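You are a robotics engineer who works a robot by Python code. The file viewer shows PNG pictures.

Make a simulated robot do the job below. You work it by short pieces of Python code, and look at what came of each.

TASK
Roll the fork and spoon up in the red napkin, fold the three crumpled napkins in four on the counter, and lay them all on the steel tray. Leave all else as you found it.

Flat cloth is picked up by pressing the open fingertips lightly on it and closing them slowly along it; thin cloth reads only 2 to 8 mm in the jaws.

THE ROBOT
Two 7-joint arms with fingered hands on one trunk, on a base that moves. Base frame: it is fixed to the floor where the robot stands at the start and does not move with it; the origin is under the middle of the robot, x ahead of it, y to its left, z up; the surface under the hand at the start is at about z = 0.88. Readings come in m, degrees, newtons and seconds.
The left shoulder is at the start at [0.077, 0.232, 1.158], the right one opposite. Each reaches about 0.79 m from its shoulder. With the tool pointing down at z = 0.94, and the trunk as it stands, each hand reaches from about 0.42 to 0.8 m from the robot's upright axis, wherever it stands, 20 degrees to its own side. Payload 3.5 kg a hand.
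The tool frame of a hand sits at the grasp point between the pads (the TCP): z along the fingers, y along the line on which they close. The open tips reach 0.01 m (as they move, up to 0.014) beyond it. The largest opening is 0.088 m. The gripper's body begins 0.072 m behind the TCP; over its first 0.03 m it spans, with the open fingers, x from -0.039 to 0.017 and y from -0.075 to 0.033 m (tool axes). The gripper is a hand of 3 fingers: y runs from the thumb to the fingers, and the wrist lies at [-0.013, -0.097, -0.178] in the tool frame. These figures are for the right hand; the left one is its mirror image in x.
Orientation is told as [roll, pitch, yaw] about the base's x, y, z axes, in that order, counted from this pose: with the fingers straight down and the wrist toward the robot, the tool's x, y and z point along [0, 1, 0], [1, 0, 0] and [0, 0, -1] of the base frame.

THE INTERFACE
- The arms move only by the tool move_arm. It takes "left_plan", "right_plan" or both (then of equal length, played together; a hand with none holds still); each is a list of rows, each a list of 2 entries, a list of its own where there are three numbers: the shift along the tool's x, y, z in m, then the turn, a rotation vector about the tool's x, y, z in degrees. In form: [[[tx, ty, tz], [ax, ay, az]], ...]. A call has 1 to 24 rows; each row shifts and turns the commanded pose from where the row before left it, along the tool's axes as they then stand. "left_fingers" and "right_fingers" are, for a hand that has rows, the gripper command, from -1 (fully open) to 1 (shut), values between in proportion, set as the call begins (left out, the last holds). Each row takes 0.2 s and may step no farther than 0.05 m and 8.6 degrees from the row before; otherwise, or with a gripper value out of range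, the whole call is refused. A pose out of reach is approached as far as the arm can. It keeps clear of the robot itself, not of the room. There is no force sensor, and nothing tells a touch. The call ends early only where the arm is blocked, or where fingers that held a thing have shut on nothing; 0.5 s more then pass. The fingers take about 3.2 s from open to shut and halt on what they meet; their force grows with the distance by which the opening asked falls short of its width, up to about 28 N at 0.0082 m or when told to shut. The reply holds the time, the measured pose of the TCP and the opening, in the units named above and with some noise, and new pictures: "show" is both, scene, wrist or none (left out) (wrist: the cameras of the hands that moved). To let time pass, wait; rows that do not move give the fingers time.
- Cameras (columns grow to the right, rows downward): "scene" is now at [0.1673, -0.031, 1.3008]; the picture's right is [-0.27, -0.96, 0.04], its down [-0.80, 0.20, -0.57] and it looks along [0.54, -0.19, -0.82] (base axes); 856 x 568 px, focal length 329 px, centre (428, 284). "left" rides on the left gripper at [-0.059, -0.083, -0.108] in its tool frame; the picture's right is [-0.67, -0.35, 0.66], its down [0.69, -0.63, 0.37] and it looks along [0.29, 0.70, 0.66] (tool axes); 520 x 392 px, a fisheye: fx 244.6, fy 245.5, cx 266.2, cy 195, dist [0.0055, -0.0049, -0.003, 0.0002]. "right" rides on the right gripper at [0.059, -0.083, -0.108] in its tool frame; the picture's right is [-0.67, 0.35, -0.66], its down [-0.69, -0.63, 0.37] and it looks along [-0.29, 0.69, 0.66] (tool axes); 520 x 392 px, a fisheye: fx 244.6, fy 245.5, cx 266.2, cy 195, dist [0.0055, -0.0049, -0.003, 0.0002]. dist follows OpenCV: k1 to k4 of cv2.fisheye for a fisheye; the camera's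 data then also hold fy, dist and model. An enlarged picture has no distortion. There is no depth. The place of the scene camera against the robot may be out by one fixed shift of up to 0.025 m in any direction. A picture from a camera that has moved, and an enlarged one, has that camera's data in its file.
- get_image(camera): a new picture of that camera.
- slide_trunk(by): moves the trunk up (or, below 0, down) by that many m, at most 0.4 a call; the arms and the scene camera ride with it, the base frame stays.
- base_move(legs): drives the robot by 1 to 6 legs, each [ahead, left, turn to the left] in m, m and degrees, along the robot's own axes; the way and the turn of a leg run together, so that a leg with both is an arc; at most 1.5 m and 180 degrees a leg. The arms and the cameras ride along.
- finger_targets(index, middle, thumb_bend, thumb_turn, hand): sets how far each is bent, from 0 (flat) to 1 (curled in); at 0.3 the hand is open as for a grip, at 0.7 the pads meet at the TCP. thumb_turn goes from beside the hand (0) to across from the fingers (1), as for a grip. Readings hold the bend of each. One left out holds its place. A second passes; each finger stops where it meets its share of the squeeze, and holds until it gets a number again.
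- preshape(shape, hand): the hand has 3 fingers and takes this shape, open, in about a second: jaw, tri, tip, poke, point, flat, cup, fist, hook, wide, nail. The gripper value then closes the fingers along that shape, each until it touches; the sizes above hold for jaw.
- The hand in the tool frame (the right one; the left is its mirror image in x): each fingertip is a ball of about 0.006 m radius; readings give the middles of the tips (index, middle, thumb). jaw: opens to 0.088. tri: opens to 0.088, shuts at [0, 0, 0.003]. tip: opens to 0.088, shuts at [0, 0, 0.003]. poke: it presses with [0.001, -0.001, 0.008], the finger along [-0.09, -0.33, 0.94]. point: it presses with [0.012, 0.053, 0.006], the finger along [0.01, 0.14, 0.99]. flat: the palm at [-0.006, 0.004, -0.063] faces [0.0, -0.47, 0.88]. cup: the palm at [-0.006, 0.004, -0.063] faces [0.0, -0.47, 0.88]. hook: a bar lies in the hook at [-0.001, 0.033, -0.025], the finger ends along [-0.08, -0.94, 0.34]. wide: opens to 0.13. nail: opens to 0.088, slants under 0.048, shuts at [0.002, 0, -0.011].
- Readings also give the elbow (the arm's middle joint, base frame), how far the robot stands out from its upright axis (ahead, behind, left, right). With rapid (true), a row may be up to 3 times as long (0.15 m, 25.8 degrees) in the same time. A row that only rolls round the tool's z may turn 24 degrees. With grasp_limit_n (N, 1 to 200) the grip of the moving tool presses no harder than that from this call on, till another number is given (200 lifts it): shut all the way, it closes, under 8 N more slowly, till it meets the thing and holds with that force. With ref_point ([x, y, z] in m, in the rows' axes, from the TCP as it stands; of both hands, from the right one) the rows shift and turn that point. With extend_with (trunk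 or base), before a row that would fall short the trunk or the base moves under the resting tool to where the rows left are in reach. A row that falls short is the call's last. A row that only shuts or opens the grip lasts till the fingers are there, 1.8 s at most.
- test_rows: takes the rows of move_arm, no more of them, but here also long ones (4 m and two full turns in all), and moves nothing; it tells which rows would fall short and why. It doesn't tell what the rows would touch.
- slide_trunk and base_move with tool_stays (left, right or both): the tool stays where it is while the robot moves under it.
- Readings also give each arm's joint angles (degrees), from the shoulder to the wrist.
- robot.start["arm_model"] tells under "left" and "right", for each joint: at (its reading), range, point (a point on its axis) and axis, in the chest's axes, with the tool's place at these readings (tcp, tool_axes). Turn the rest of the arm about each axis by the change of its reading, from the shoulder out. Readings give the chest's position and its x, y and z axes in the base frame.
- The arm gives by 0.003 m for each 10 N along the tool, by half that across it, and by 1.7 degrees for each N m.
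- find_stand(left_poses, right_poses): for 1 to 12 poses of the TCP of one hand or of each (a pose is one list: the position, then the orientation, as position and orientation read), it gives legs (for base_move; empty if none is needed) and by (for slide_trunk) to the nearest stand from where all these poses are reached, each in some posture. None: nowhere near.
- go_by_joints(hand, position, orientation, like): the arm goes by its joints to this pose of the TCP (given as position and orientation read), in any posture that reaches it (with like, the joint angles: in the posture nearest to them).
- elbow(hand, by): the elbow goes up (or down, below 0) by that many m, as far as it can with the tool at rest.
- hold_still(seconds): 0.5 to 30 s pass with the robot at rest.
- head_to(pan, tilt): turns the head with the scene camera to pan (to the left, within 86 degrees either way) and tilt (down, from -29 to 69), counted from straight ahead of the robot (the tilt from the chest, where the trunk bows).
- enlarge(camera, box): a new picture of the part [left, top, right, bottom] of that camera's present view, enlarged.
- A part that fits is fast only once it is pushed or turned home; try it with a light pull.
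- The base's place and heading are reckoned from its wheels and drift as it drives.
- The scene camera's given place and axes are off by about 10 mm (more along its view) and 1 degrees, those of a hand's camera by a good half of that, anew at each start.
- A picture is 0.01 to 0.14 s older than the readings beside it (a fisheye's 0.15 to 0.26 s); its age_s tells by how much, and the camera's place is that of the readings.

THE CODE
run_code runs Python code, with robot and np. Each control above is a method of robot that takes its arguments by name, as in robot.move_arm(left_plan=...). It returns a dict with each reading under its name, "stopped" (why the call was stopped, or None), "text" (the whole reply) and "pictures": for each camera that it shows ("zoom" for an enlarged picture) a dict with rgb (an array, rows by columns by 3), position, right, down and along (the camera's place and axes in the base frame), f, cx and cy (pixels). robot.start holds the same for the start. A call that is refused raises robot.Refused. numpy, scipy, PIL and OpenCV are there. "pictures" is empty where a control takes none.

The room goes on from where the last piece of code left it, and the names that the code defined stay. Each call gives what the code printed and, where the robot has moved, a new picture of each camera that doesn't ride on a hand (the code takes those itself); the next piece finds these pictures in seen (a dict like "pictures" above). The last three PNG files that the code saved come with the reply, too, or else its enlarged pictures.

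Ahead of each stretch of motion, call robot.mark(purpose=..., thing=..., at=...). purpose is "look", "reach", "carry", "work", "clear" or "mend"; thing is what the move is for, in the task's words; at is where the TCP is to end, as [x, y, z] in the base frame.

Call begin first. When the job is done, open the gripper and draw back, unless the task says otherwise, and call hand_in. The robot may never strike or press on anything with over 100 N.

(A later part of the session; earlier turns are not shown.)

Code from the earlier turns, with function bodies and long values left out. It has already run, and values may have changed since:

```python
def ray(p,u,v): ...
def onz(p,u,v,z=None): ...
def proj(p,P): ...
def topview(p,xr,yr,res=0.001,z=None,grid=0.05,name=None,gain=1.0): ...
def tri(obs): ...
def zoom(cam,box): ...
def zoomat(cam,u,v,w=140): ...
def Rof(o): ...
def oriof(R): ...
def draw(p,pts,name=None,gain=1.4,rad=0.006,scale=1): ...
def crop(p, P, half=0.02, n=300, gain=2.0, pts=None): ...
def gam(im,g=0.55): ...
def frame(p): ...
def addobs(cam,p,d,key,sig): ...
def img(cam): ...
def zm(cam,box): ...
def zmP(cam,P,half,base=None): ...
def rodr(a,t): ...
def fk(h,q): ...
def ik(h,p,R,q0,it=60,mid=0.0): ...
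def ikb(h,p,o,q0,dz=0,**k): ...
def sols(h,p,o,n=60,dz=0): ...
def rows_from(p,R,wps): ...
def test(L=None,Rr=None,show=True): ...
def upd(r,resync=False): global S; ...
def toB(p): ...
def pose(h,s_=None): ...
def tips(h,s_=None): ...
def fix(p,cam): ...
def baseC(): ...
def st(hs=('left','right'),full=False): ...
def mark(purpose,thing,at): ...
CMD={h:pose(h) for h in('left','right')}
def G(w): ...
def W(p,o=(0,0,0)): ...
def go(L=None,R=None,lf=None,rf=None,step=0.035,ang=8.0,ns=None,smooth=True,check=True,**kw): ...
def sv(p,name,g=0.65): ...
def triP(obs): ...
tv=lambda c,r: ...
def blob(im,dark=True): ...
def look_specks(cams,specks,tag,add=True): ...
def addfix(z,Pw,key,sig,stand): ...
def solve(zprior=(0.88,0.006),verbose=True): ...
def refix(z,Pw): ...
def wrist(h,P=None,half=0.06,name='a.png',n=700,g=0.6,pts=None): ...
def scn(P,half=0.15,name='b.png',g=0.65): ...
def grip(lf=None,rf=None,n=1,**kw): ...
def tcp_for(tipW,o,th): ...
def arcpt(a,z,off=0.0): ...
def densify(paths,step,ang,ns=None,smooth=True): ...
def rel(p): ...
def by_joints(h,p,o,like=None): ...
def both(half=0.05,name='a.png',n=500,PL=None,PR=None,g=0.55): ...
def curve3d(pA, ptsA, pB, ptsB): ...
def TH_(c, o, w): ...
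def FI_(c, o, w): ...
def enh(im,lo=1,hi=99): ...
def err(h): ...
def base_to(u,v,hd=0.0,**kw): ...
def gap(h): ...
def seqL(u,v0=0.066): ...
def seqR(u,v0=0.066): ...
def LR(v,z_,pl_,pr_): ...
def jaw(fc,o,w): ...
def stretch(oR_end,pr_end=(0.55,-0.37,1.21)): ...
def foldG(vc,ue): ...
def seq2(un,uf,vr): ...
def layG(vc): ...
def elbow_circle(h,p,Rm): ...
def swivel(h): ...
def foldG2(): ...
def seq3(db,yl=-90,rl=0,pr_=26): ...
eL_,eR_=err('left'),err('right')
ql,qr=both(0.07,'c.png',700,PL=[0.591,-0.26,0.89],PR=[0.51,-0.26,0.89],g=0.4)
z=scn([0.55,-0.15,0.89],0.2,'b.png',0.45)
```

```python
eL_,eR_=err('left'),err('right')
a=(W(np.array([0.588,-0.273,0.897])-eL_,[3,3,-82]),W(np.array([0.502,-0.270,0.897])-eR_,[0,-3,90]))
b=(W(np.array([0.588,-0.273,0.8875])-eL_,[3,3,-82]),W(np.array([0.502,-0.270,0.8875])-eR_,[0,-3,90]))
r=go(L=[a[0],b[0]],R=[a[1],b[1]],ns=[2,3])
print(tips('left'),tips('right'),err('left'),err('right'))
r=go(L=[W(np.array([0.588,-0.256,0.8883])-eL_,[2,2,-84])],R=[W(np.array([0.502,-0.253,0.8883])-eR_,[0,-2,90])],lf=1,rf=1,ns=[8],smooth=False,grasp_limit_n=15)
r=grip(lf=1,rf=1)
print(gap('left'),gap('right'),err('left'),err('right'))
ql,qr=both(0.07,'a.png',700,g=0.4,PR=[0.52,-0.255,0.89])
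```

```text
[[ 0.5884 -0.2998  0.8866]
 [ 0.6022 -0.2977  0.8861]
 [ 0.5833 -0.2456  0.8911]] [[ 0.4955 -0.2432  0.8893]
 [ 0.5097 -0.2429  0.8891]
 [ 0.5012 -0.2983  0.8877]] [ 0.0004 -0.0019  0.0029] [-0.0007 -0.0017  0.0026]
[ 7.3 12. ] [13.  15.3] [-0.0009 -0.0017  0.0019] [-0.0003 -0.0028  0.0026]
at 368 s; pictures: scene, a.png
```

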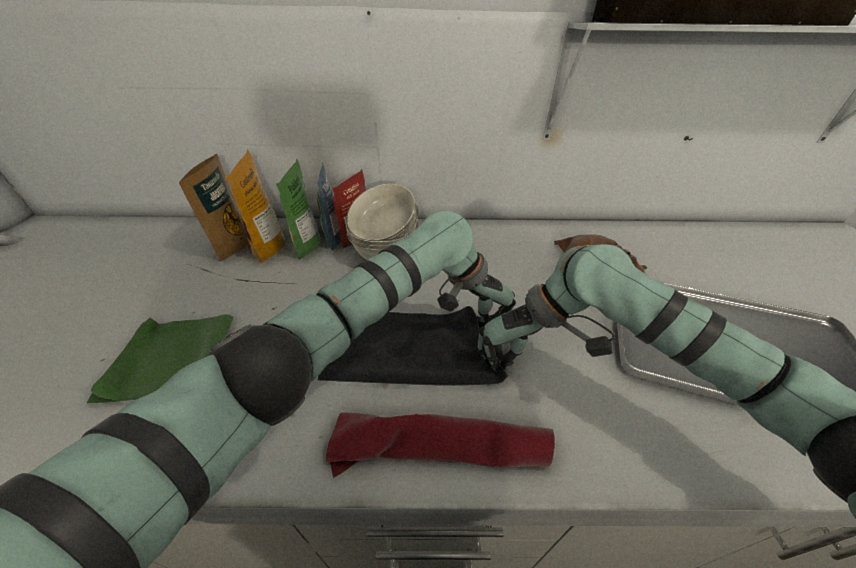

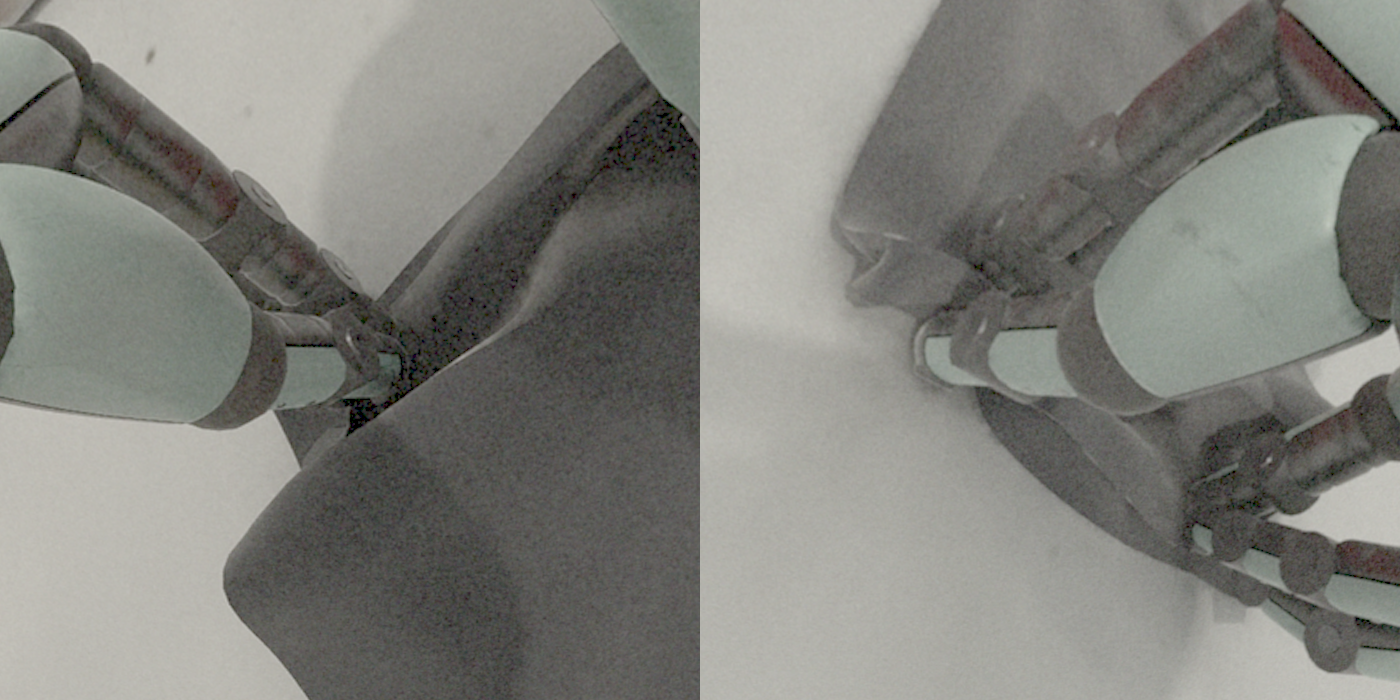

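```python
mark('work','grey napkin (second fold)',[0.604,0.0,0.905])
r=go(L=[W(np.array([0.589,-0.243,0.935])-eL_,[2,0,-86])],R=[W(np.array([0.502,-0.24,0.935])-eR_,[0,0,90])],ns=[4])
print(gap('left'),gap('right'))
ql,qr=both(0.09,'c.png',700,g=0.4,PR=[0.54,-0.245,0.91])
```

```text
[ 7.3 12. ] [11.9 13.8]
at 369 s; pictures: scene, c.png
```

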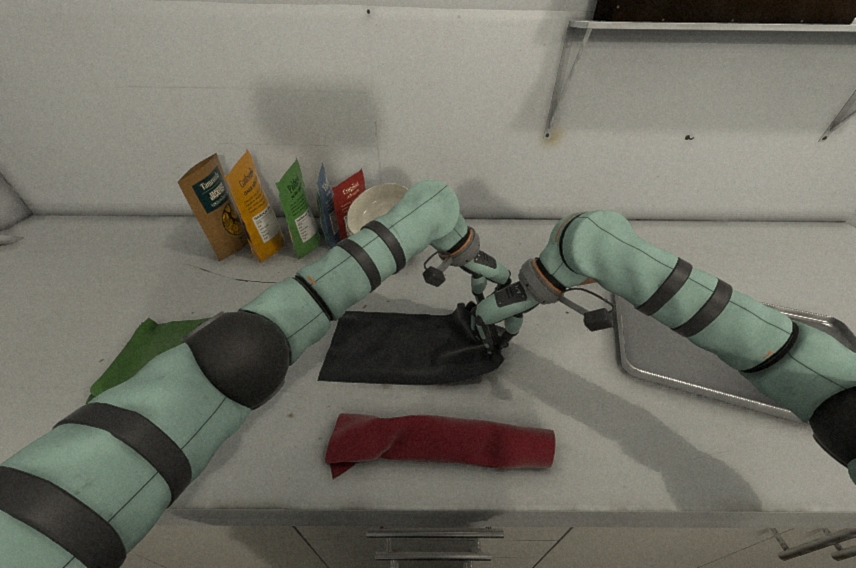

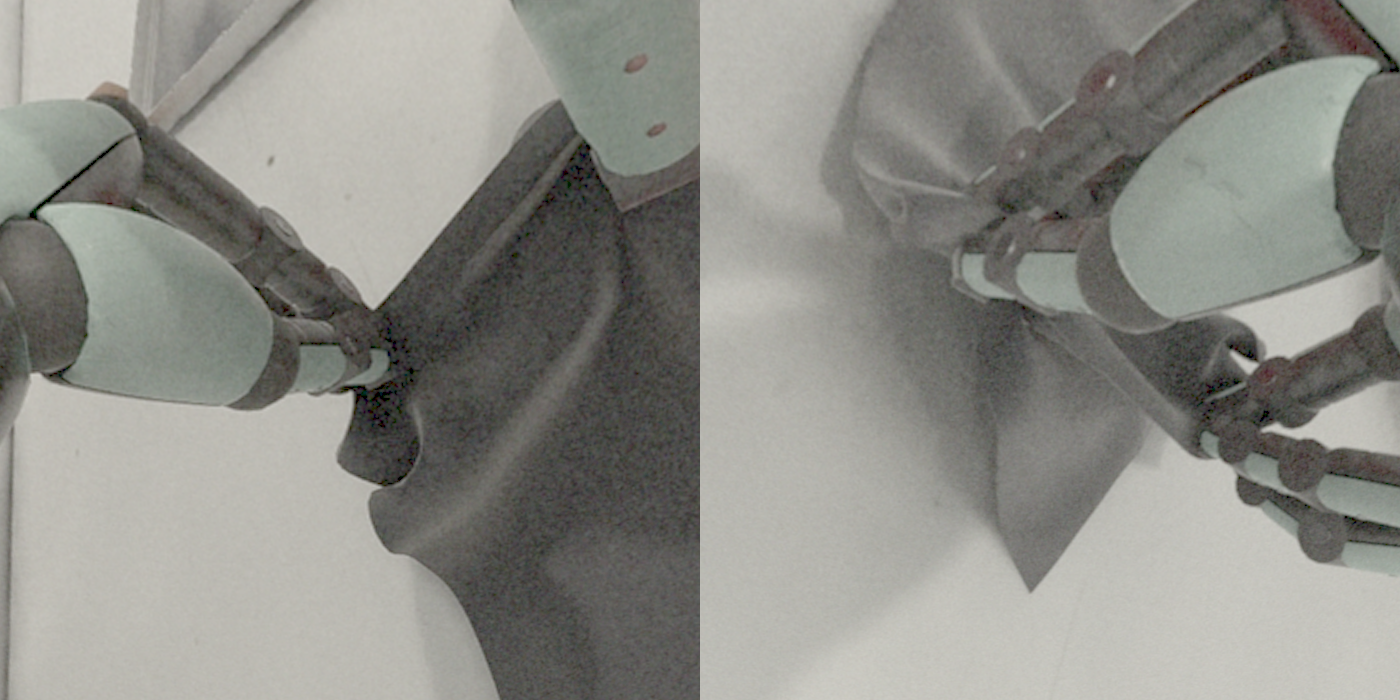

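```python
mark('mend','grey napkin (both far corners)',[0.60,-0.24,0.95])
r=go(L=[W(np.array([0.590,-0.235,0.945])-eL_,[2,0,-86])],R=[W(np.array([0.505,-0.232,0.95])-eR_,[0,0,90])],lf=G(0.045),ns=[5],smooth=False)
r=go(L=[W(np.array([0.605,-0.215,0.995])-eL_,[2,-3,-84])],R=[W(np.array([0.515,-0.215,0.985])-eR_,[0,0,90])],ns=[5])
print(gap('right'))
Pc=np.array([0.58,-0.225,0.925])
ql,qr=both(0.09,'c.png',700,g=0.4,PL=Pc,PR=Pc)
z=scn([0.55,-0.15,0.91],0.2,'b.png',0.45)
```

```text
[11.9 13.8]
at 373 s; pictures: scene, c.png, b.png
```

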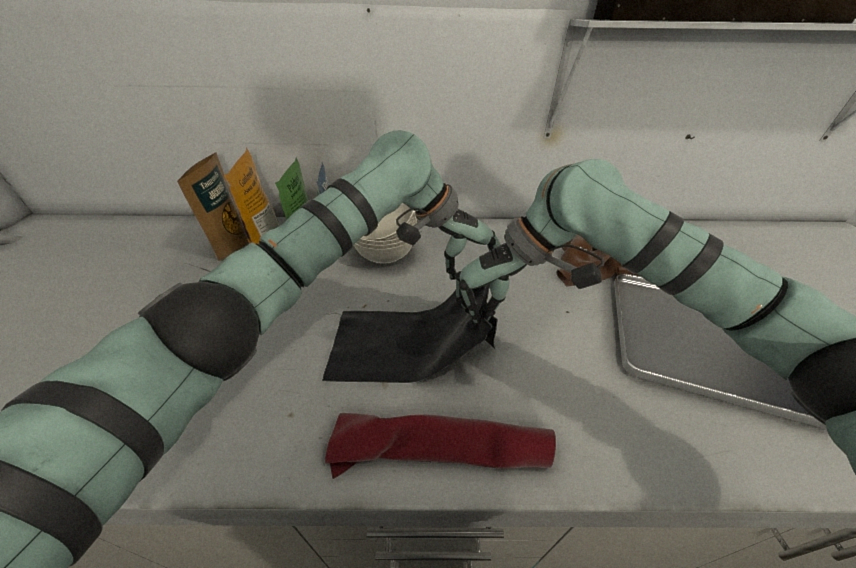

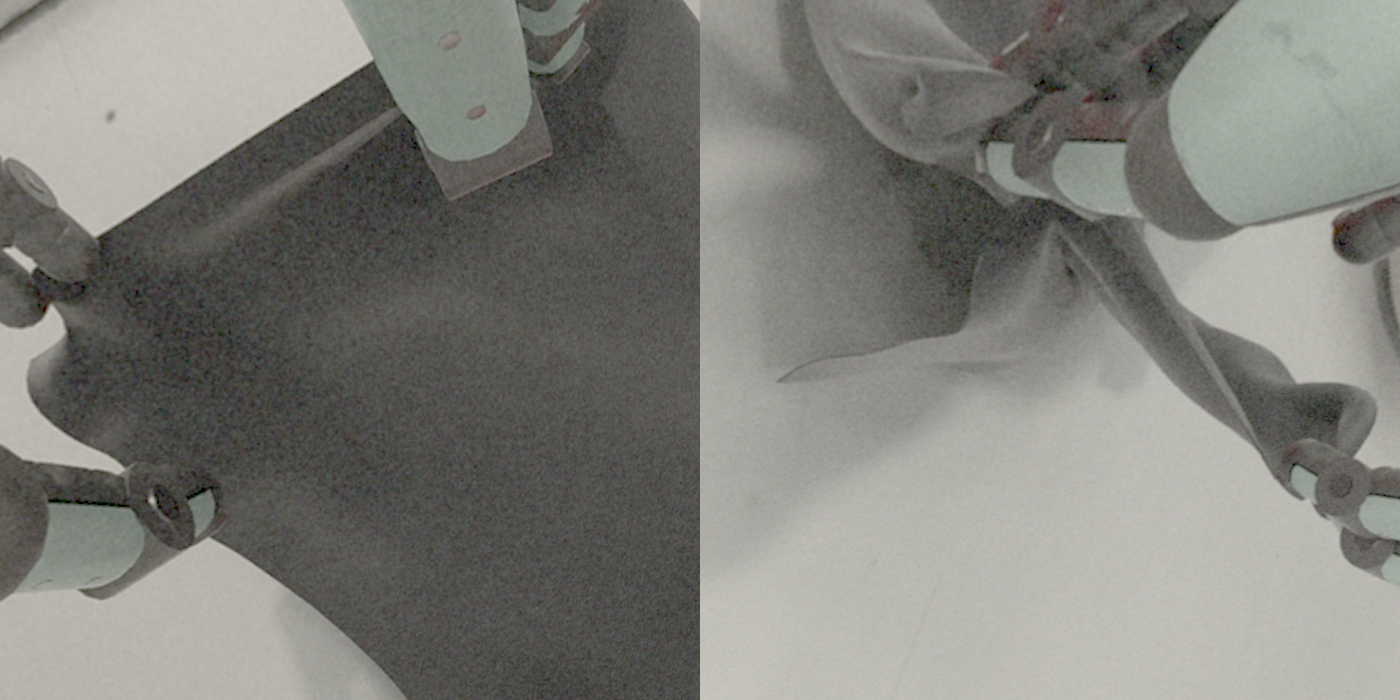

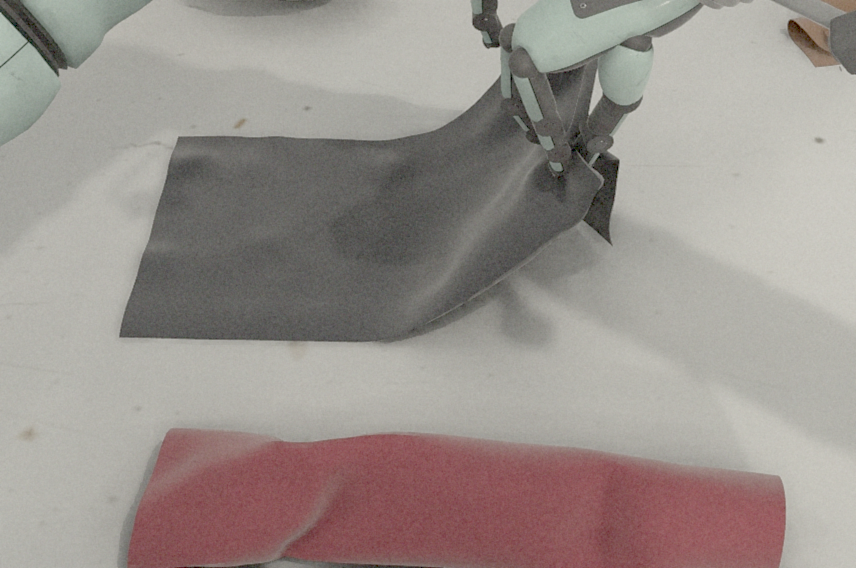

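```python
L=[W(np.array([0.595,-0.215,0.945])-eL_,[2,-2,-84]),W(np.array([0.590,-0.243,0.905])-eL_,[2,-1,-84])]
R=[W(np.array([0.506,-0.228,0.94])-eR_,[0,0,90]),W(np.array([0.501,-0.254,0.897])-eR_,[0,-2,90])]
r=go(L=L,R=R,ns=[4,5])
print(gap('right'),tips('left'))
Pc=np.array([0.58,-0.255,0.89])
ql,qr=both(0.07,'c.png',700,g=0.4,PL=Pc,PR=Pc)
z=scn([0.55,-0.15,0.89],0.2,'b.png',0.45)
```

```text
[11.9 13.8] [[ 0.5873 -0.2711  0.9022]
 [ 0.6011 -0.2713  0.9019]
 [ 0.5862 -0.2136  0.9026]]
at 375 s; pictures: scene, c.png, b.png
```

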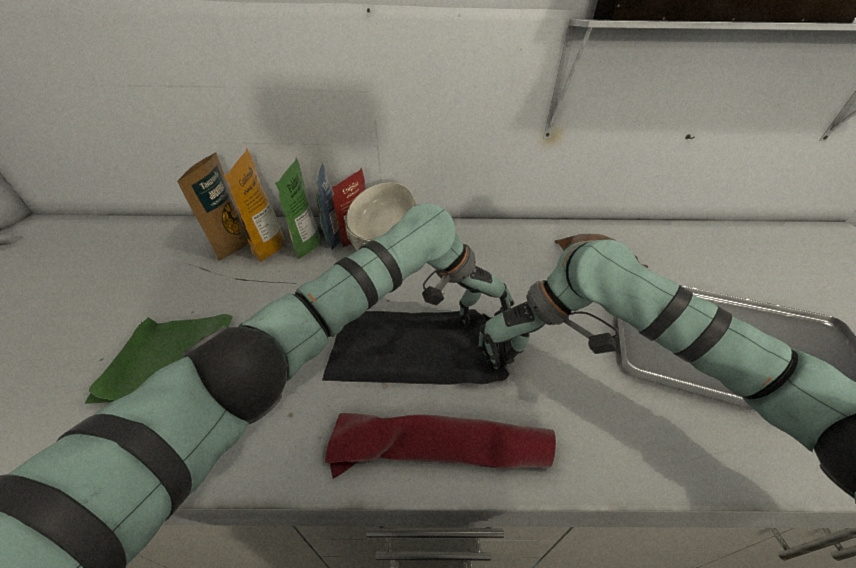

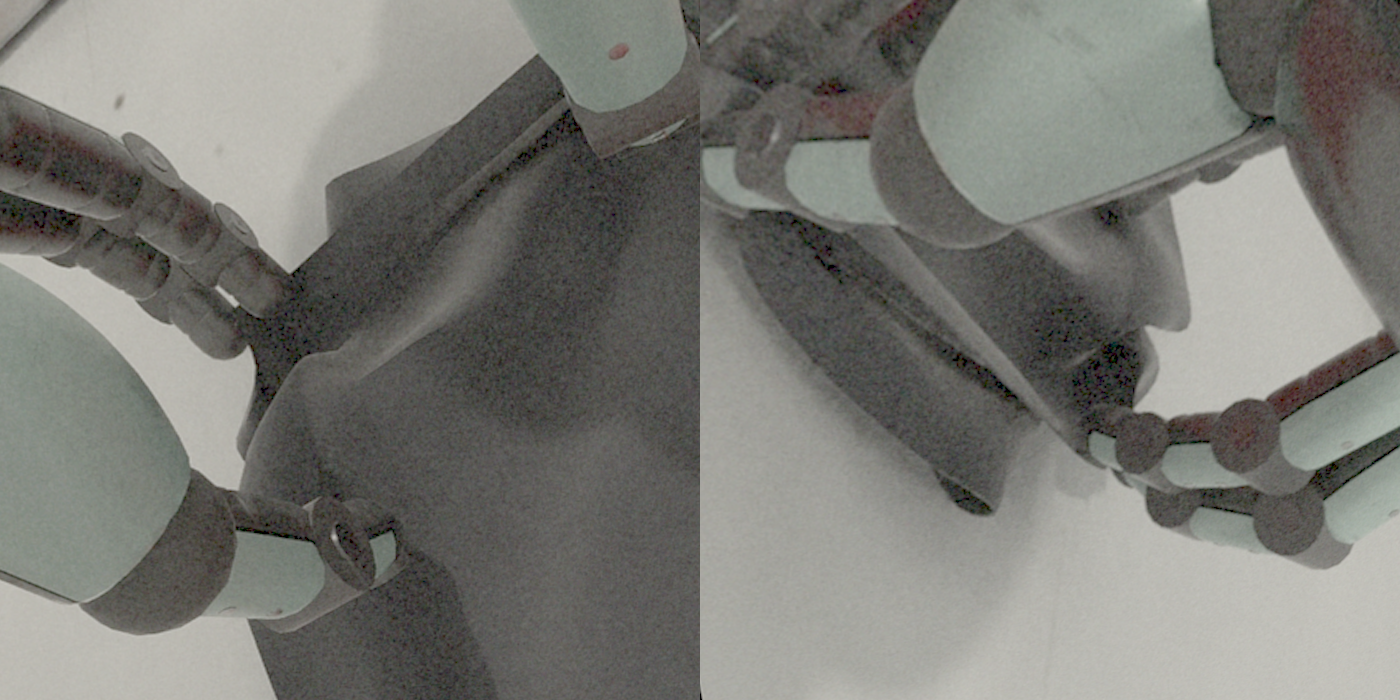

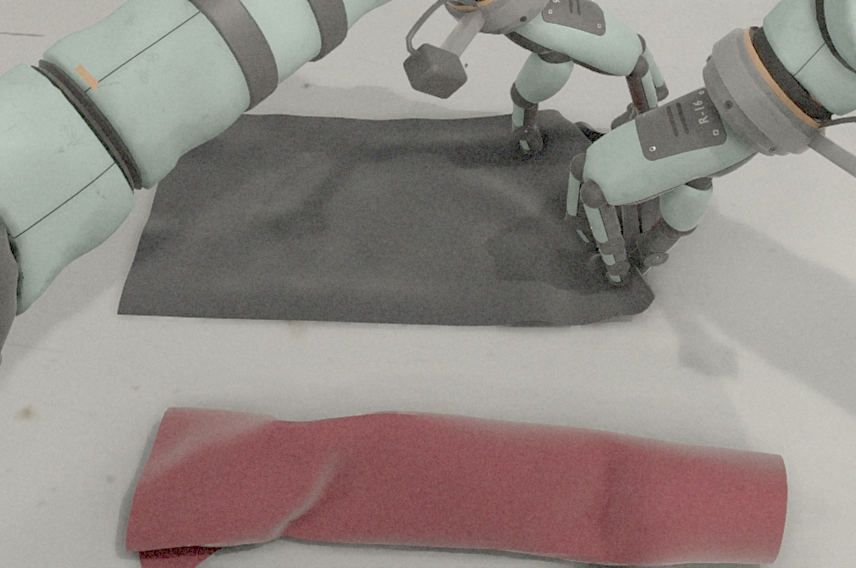

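```python
nl=onz(z,118,314,0.886);print(nl)
r=go(L=[W(np.array([0.591,-0.260,0.898])-eL_,[2,0,-84])],lf=1,ns=[8],smooth=False,grasp_limit_n=15)
r=grip(lf=1);print(gap('left'))
mark('work','grey napkin (second fold)',[0.604,-0.02,0.91])
path=[(-0.21,0.945,0),(-0.145,0.998,6),(-0.085,0.99,14)]
L=[W(np.array([0.596+0.003*i,v-0.003,z_])-eL_,[0,-p*0.85,-88]) for i,(v,z_,p) in enumerate(path)];R=[W(np.array([0.503,v,z_])-eR_,[0,p,90]) for v,z_,p in path]
r=go(L=L,R=R,ns=[4,4,3])
print(gap('left'),gap('right'))
Pc=np.array([0.56,-0.12,0.93])
ql,qr=both(0.12,'c.png',700,g=0.4,PL=[0.58,-0.06,0.92],PR=Pc)
z=scn([0.55,-0.1,0.92],0.17,'b.png',0.45)
```

```text
[0.4762 0.0159 0.886 ]
[ 6.8 10.6]
[ 6.5 10.3] [13.2 12.8]
at 382 s; pictures: scene, c.png, b.png
```

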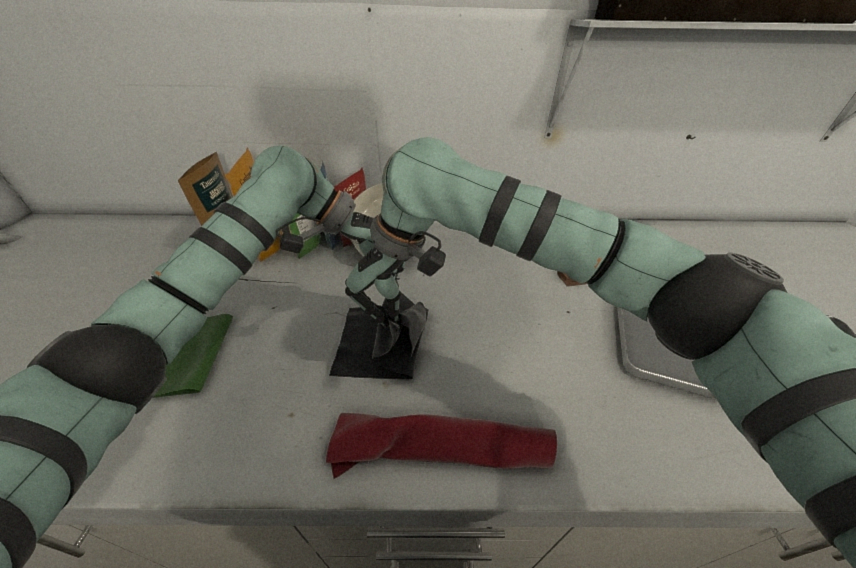

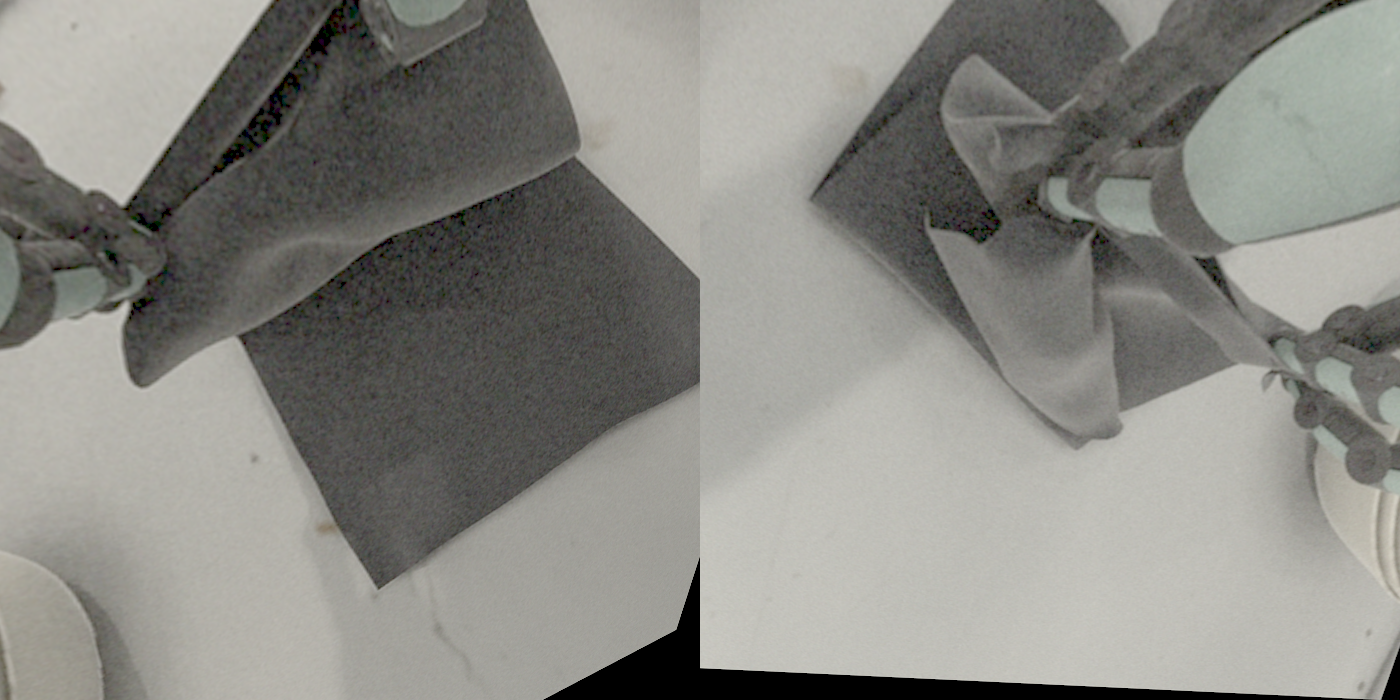

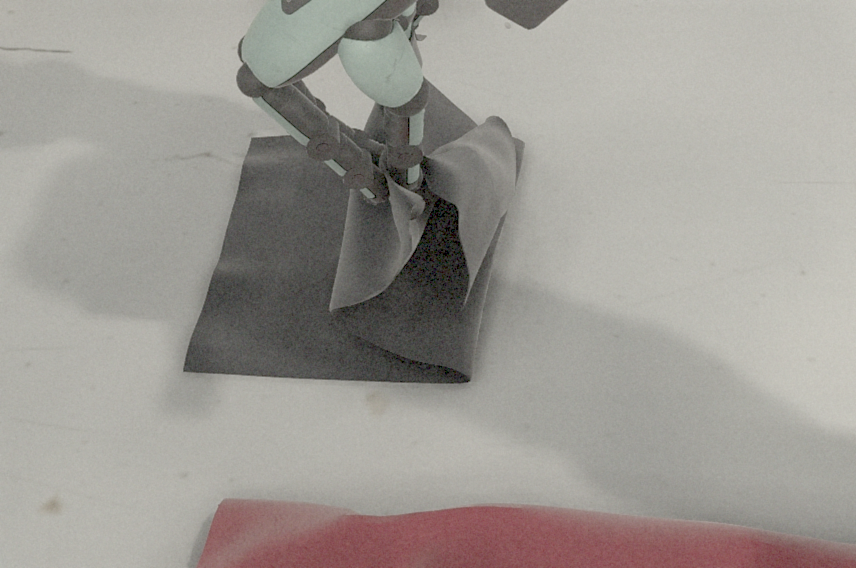

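```python
nl=onz(z,185,371,0.885);fl=onz(ql,378,588,0.884);print(nl,fl,onz(z,250,138,0.885))
vL=fl[1]-0.022;vR=nl[1]-0.035
L=[W(np.array([fl[0]-0.024,vL-0.025,0.945])-eL_,[0,-17,-88]),W(np.array([fl[0]-0.022,vL,0.905])-eL_,[0,-22,-90])]
R=[W(np.array([nl[0]+0.03,vR-0.02,0.945])-eR_,[0,20,90]),W(np.array([nl[0]+0.03,vR,0.908])-eR_,[0,26,90])]
r=go(L=L,R=R,ns=[3,4])
st(['left','right']);print(gap('left'),gap('right'))
ql,qr=both(0.09,'c.png',700,g=0.4,PR=[0.54,-0.06,0.9])
z=scn([0.55,-0.07,0.89],0.14,'b.png',0.45)
```

```text
[0.4852 0.0078 0.885 ] [0.6317 0.007  0.884 ] [0.6368 0.0085 0.885 ]
left [ 0.6093 -0.0127  0.9043] [ -0.2 -22.2 -90. ] w 0.0 err [-0.   1.  -1.2] bend [0.72, 0.71, 0.7, 1.0]
right [ 0.5156 -0.0256  0.9077] [ 0.1 26.2 90. ] w 0.0 err [ 0.7 -0.  -1. ] bend [0.71, 0.72, 0.69, 1.0]
t 383.4 base (array([-0.0046, -0.152 ]), 0.10000000000000142) chestz 1.1389
[ 6.5 10.3] [12.8 12.8]
at 383 s; pictures: scene, c.png, b.png
```

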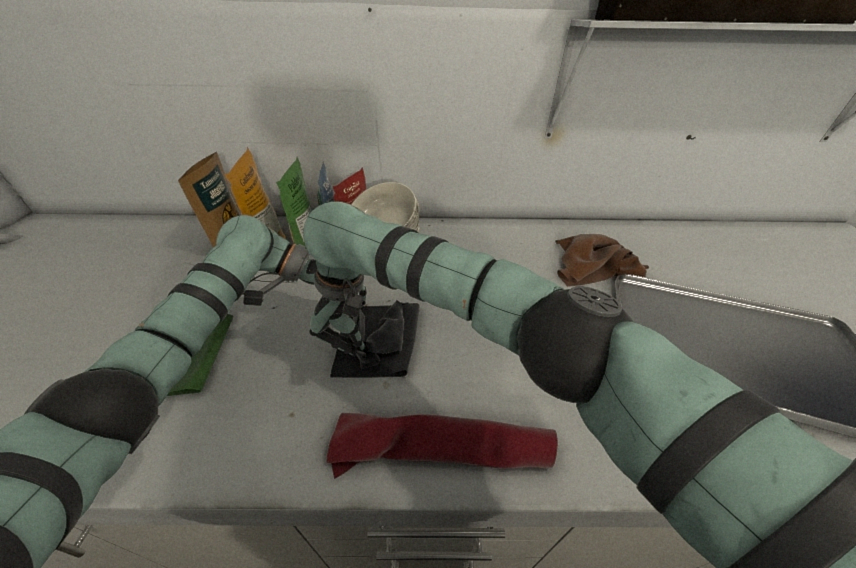

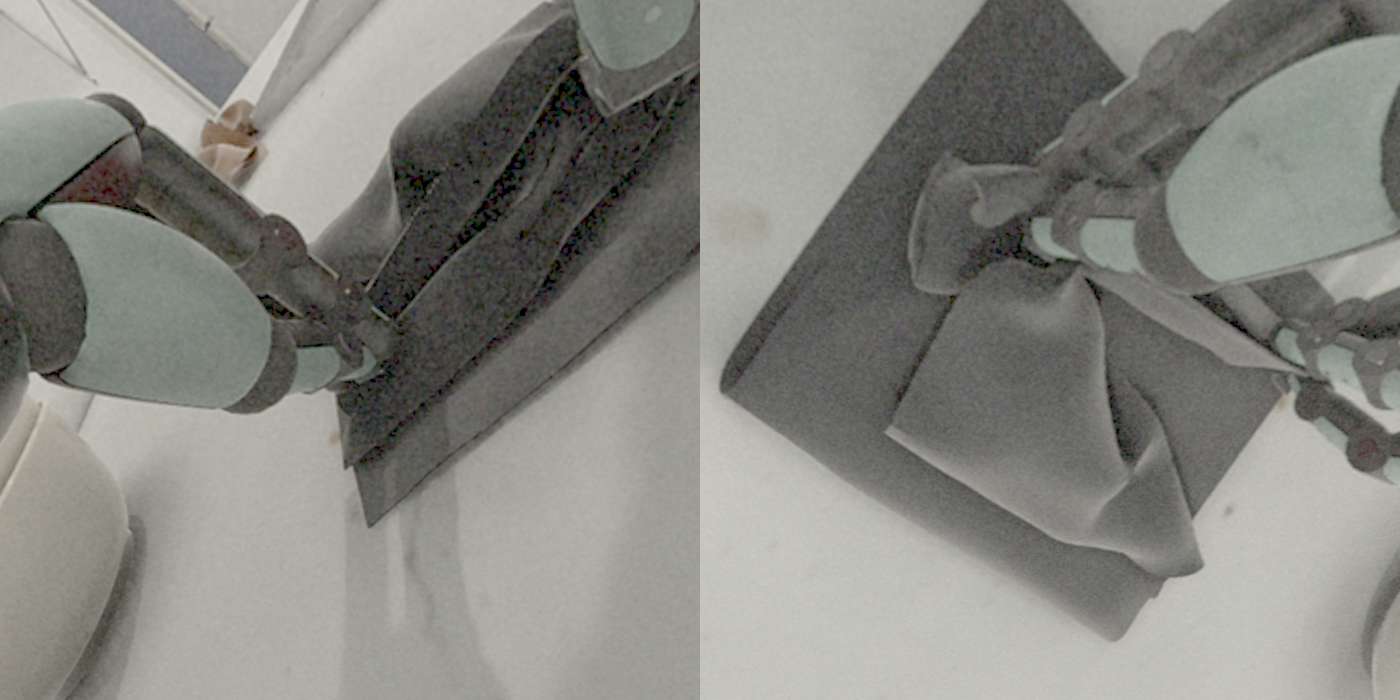

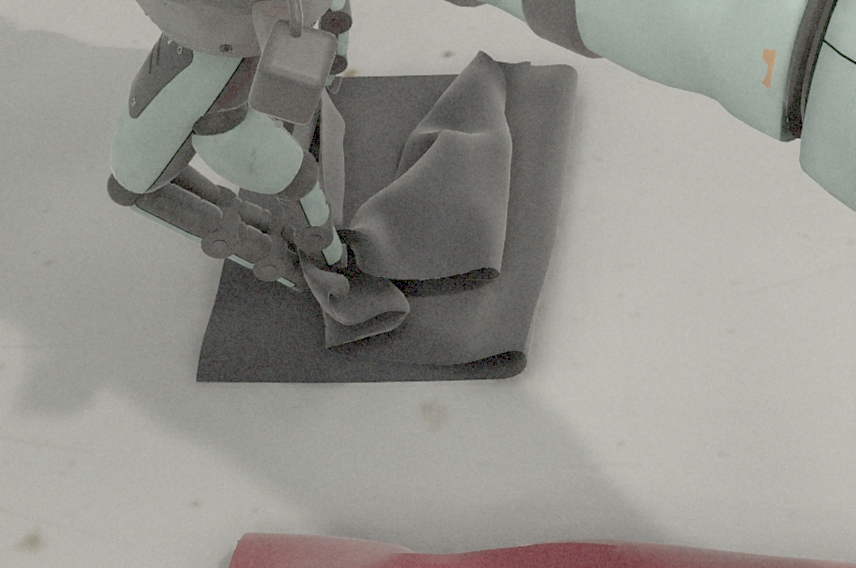

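```python
eL_,eR_=err('left'),err('right')
L=[W(np.array([0.611,0.018,0.903])-eL_,[0,-8,-90])];R=[W(np.array([0.513,-0.022,0.904])-eR_,[0,10,90])]
r=go(L=L,R=R,lf=G(0.028),rf=G(0.028),ns=[6],smooth=False)
print(tips('left'),tips('right'))
ql,qr=both(0.08,'c.png',700,g=0.4,PL=[0.6,-0.01,0.895],PR=[0.53,-0.045,0.895])
z=scn([0.55,-0.07,0.89],0.14,'b.png',0.45)
```

```text
[[ 0.6067 -0.0048  0.9028]
 [ 0.6203 -0.0059  0.9029]
 [ 0.6112  0.0358  0.8972]] [[ 0.5068 -0.0035  0.8974]
 [ 0.5209 -0.0039  0.8986]
 [ 0.5123 -0.0445  0.9052]]
at 386 s; pictures: scene, c.png, b.png
```

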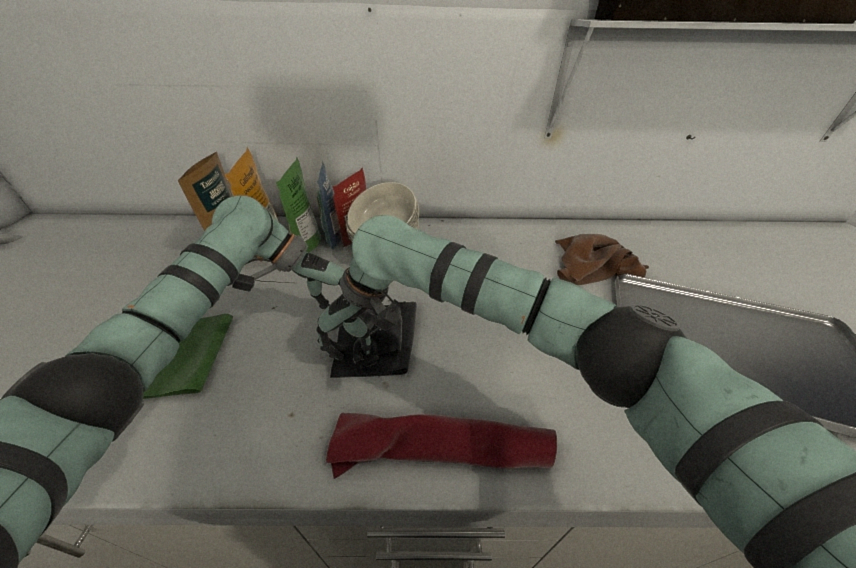

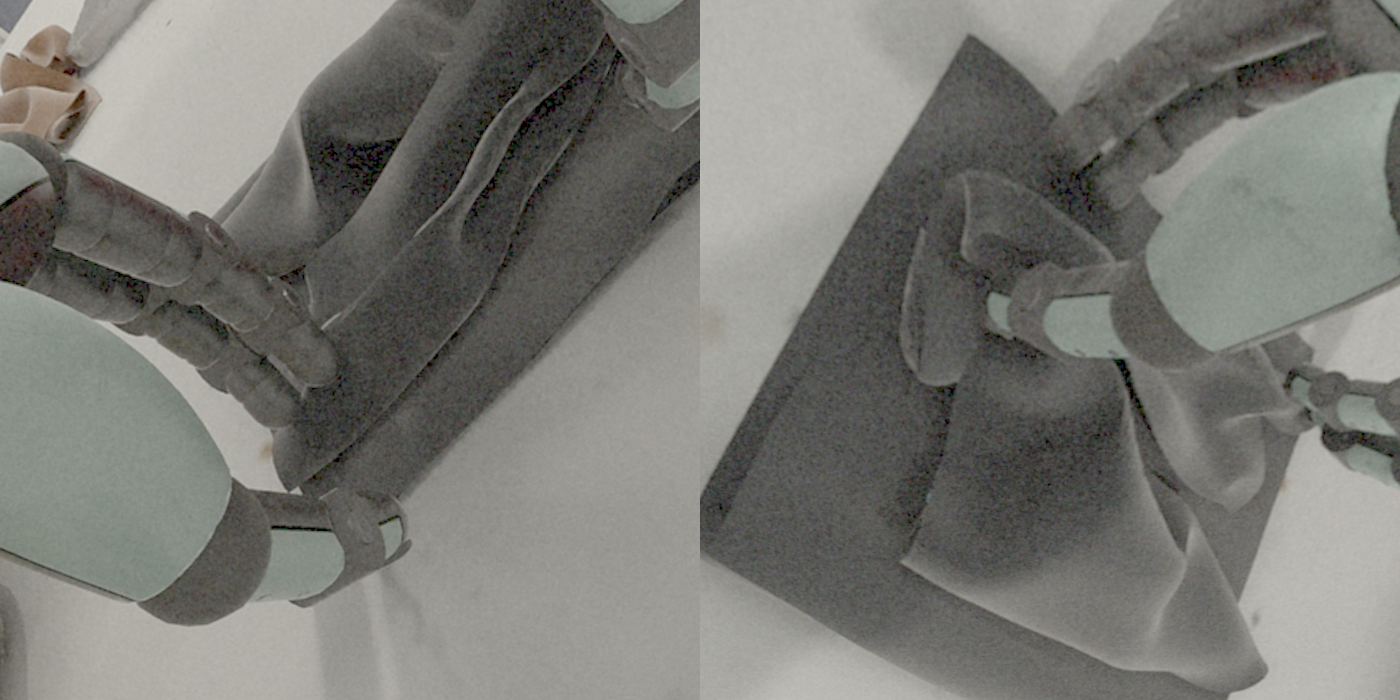

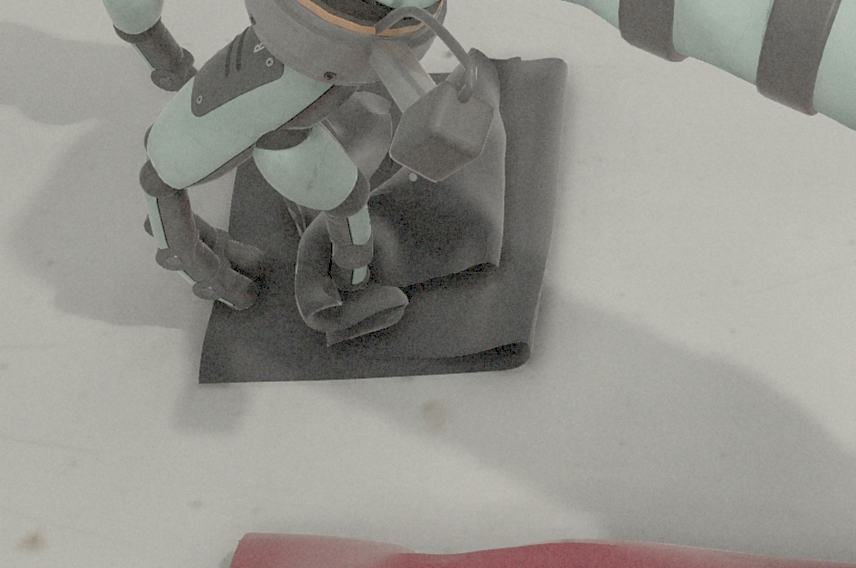

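```python
mark('mend','grey napkin (undo bunched fold)',[0.60,-0.2,0.92])
L=[W(np.array([0.611,0.004,0.903])-eL_,[0,-4,-90])];R=[W(np.array([0.513,-0.026,0.902])-eR_,[0,6,90])]
r=go(L=L,R=R,lf=1,rf=1,ns=[5],smooth=False,grasp_limit_n=12)
r=grip(lf=1,rf=1);print(gap('left'),gap('right'))
path=[(-0.05,0.96),(-0.13,0.985),(-0.20,0.945),(-0.225,0.912)]
L=[W(np.array([0.606-0.003*i,v+(0.02 if i==0 else 0)-0.005*i,z_])-eL_,[1,0,-87]) for i,(v,z_) in enumerate(path)];R=[W(np.array([0.508,v,z_])-eR_,[0,0,90]) for v,z_ in path]
r=go(L=L,R=R,ns=[3,3,3,2])
print(gap('left'),gap('right'))
ql,qr=both(0.09,'c.png',700,g=0.4,PR=[0.54,-0.23,0.9])
z=scn([0.55,-0.12,0.89],0.2,'b.png',0.45)
```

```text
[9.1 7.4] [12.5 13.4]
[9.4 9.1] [12.5 13.4]
at 392 s; pictures: scene, c.png, b.png
```

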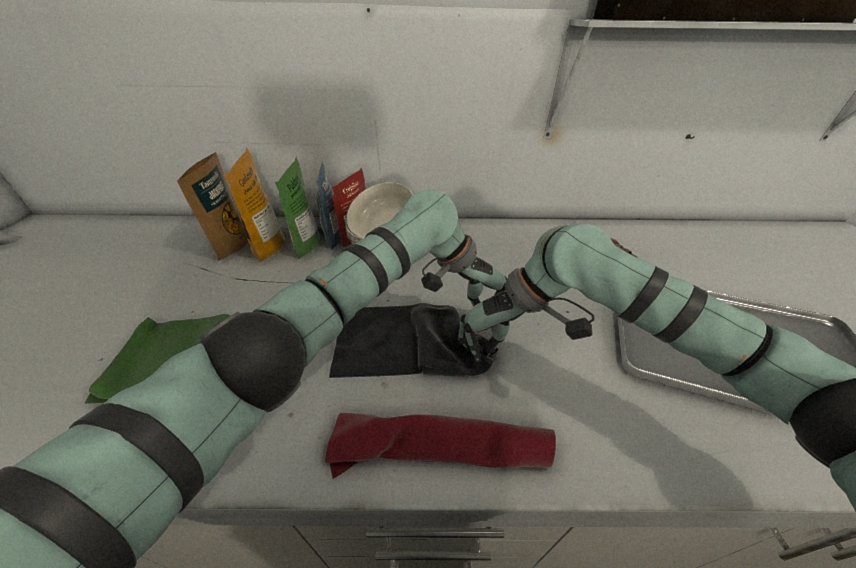

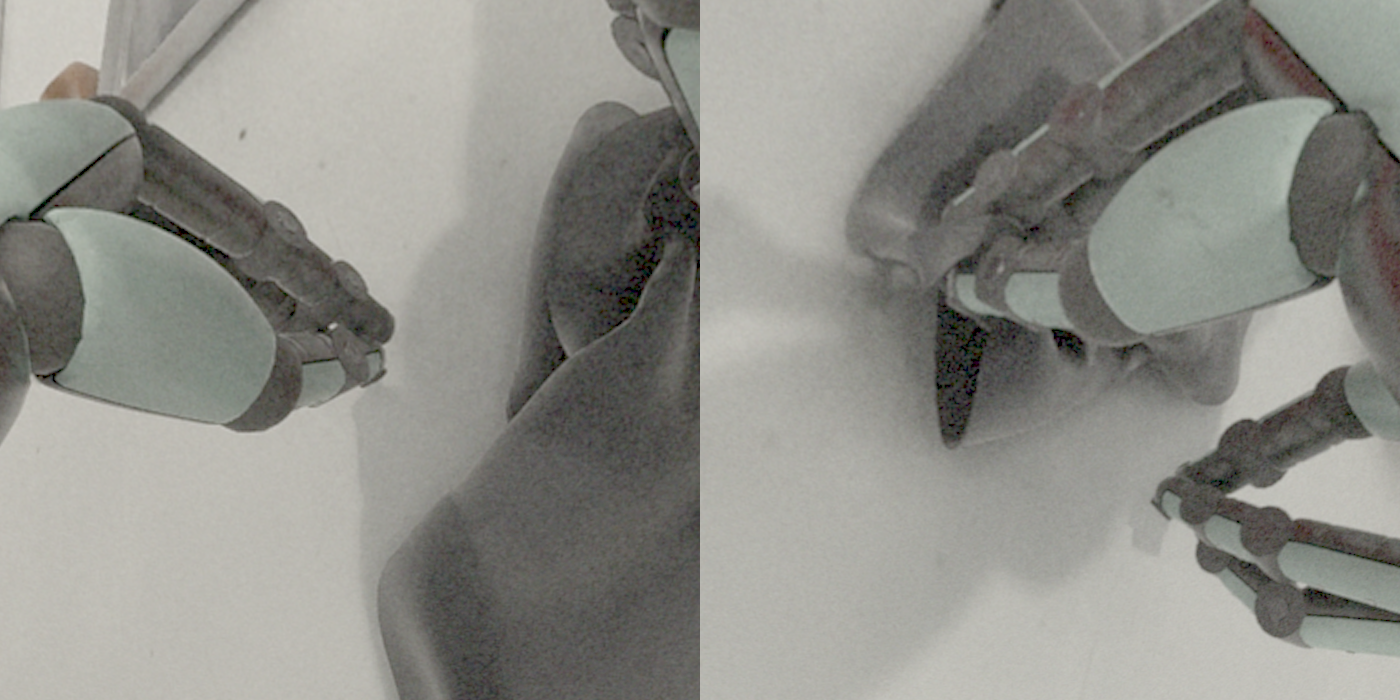

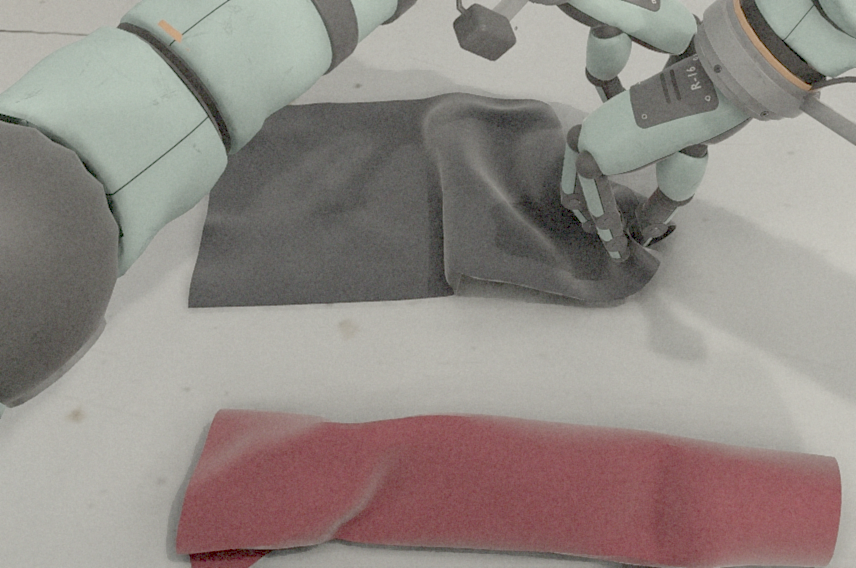

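```python
nl=onz(z,189,306,0.885);print(nl)
mark('reach','grey napkin (left end)',[0.61,-0.011,0.89])
pR=CMD['right'][0].copy();pL=CMD['left'][0].copy()
L=[W(pL+[0,0.003,0.01],[1,0,-87]),W(pL+[0,0.03,0.055],[1,0,-87]),W([0.61,-0.07,0.96],[0,0,-90]),W([0.612,-0.011,0.915],[0,-2,-90])]
R=[W(pR+[0,0,0.002],[0,0,90]),W(pR+[0,0.0,0.06],[0,0,90]),W([0.508,-0.08,0.965],[0,0,90]),W([0.508,-0.011,0.915],[0,0,90])]
r=go(L=L,R=R,lf=G(0.039),rf=G(0.039),ns=[4,3,4,4])
st(['left','right'],True);print(tips('left'),tips('right'))
ql,qr=both(0.08,'c.png',700,g=0.4,PL=[0.59,-0.01,0.885],PR=[0.51,-0.01,0.885])
z=scn([0.55,-0.12,0.89],0.2,'b.png',0.45)
```

```text
[0.4828 0.0066 0.885 ]
left [ 0.6126 -0.0119  0.9146] [  0.   -2.1 -90. ] w 0.039 err [ 0.6 -0.9 -0.4] bend [0.52, 0.52, 0.51, 1.0] q [70.9, 31.6, -29.3, 52.7, 120.2, -105.2, -33.7] el [0.35 0.17 1.05]
right [ 0.5082 -0.012   0.9143] [-0.1  0.1 90.1] w 0.0388 err [ 0.2 -1.  -0.7] bend [0.52, 0.52, 0.52, 1.0] q [82.1, 13.8, -56.1, 66.2, 105.9, -76.7, -8.1] el [ 0.36 -0.35  1.07]
t 396.6 base (array([-0.0046, -0.152 ]), 0.10000000000000142) chestz 1.1394
[[ 0.607  -0.0369  0.9116]
 [ 0.6232 -0.0373  0.9132]
 [ 0.6129  0.0136  0.9108]] [[ 0.5032  0.0131  0.9098]
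 [ 0.5172  0.014   0.9112]
 [ 0.5091 -0.0392  0.9118]]
at 397 s; pictures: scene, c.png, b.png
```

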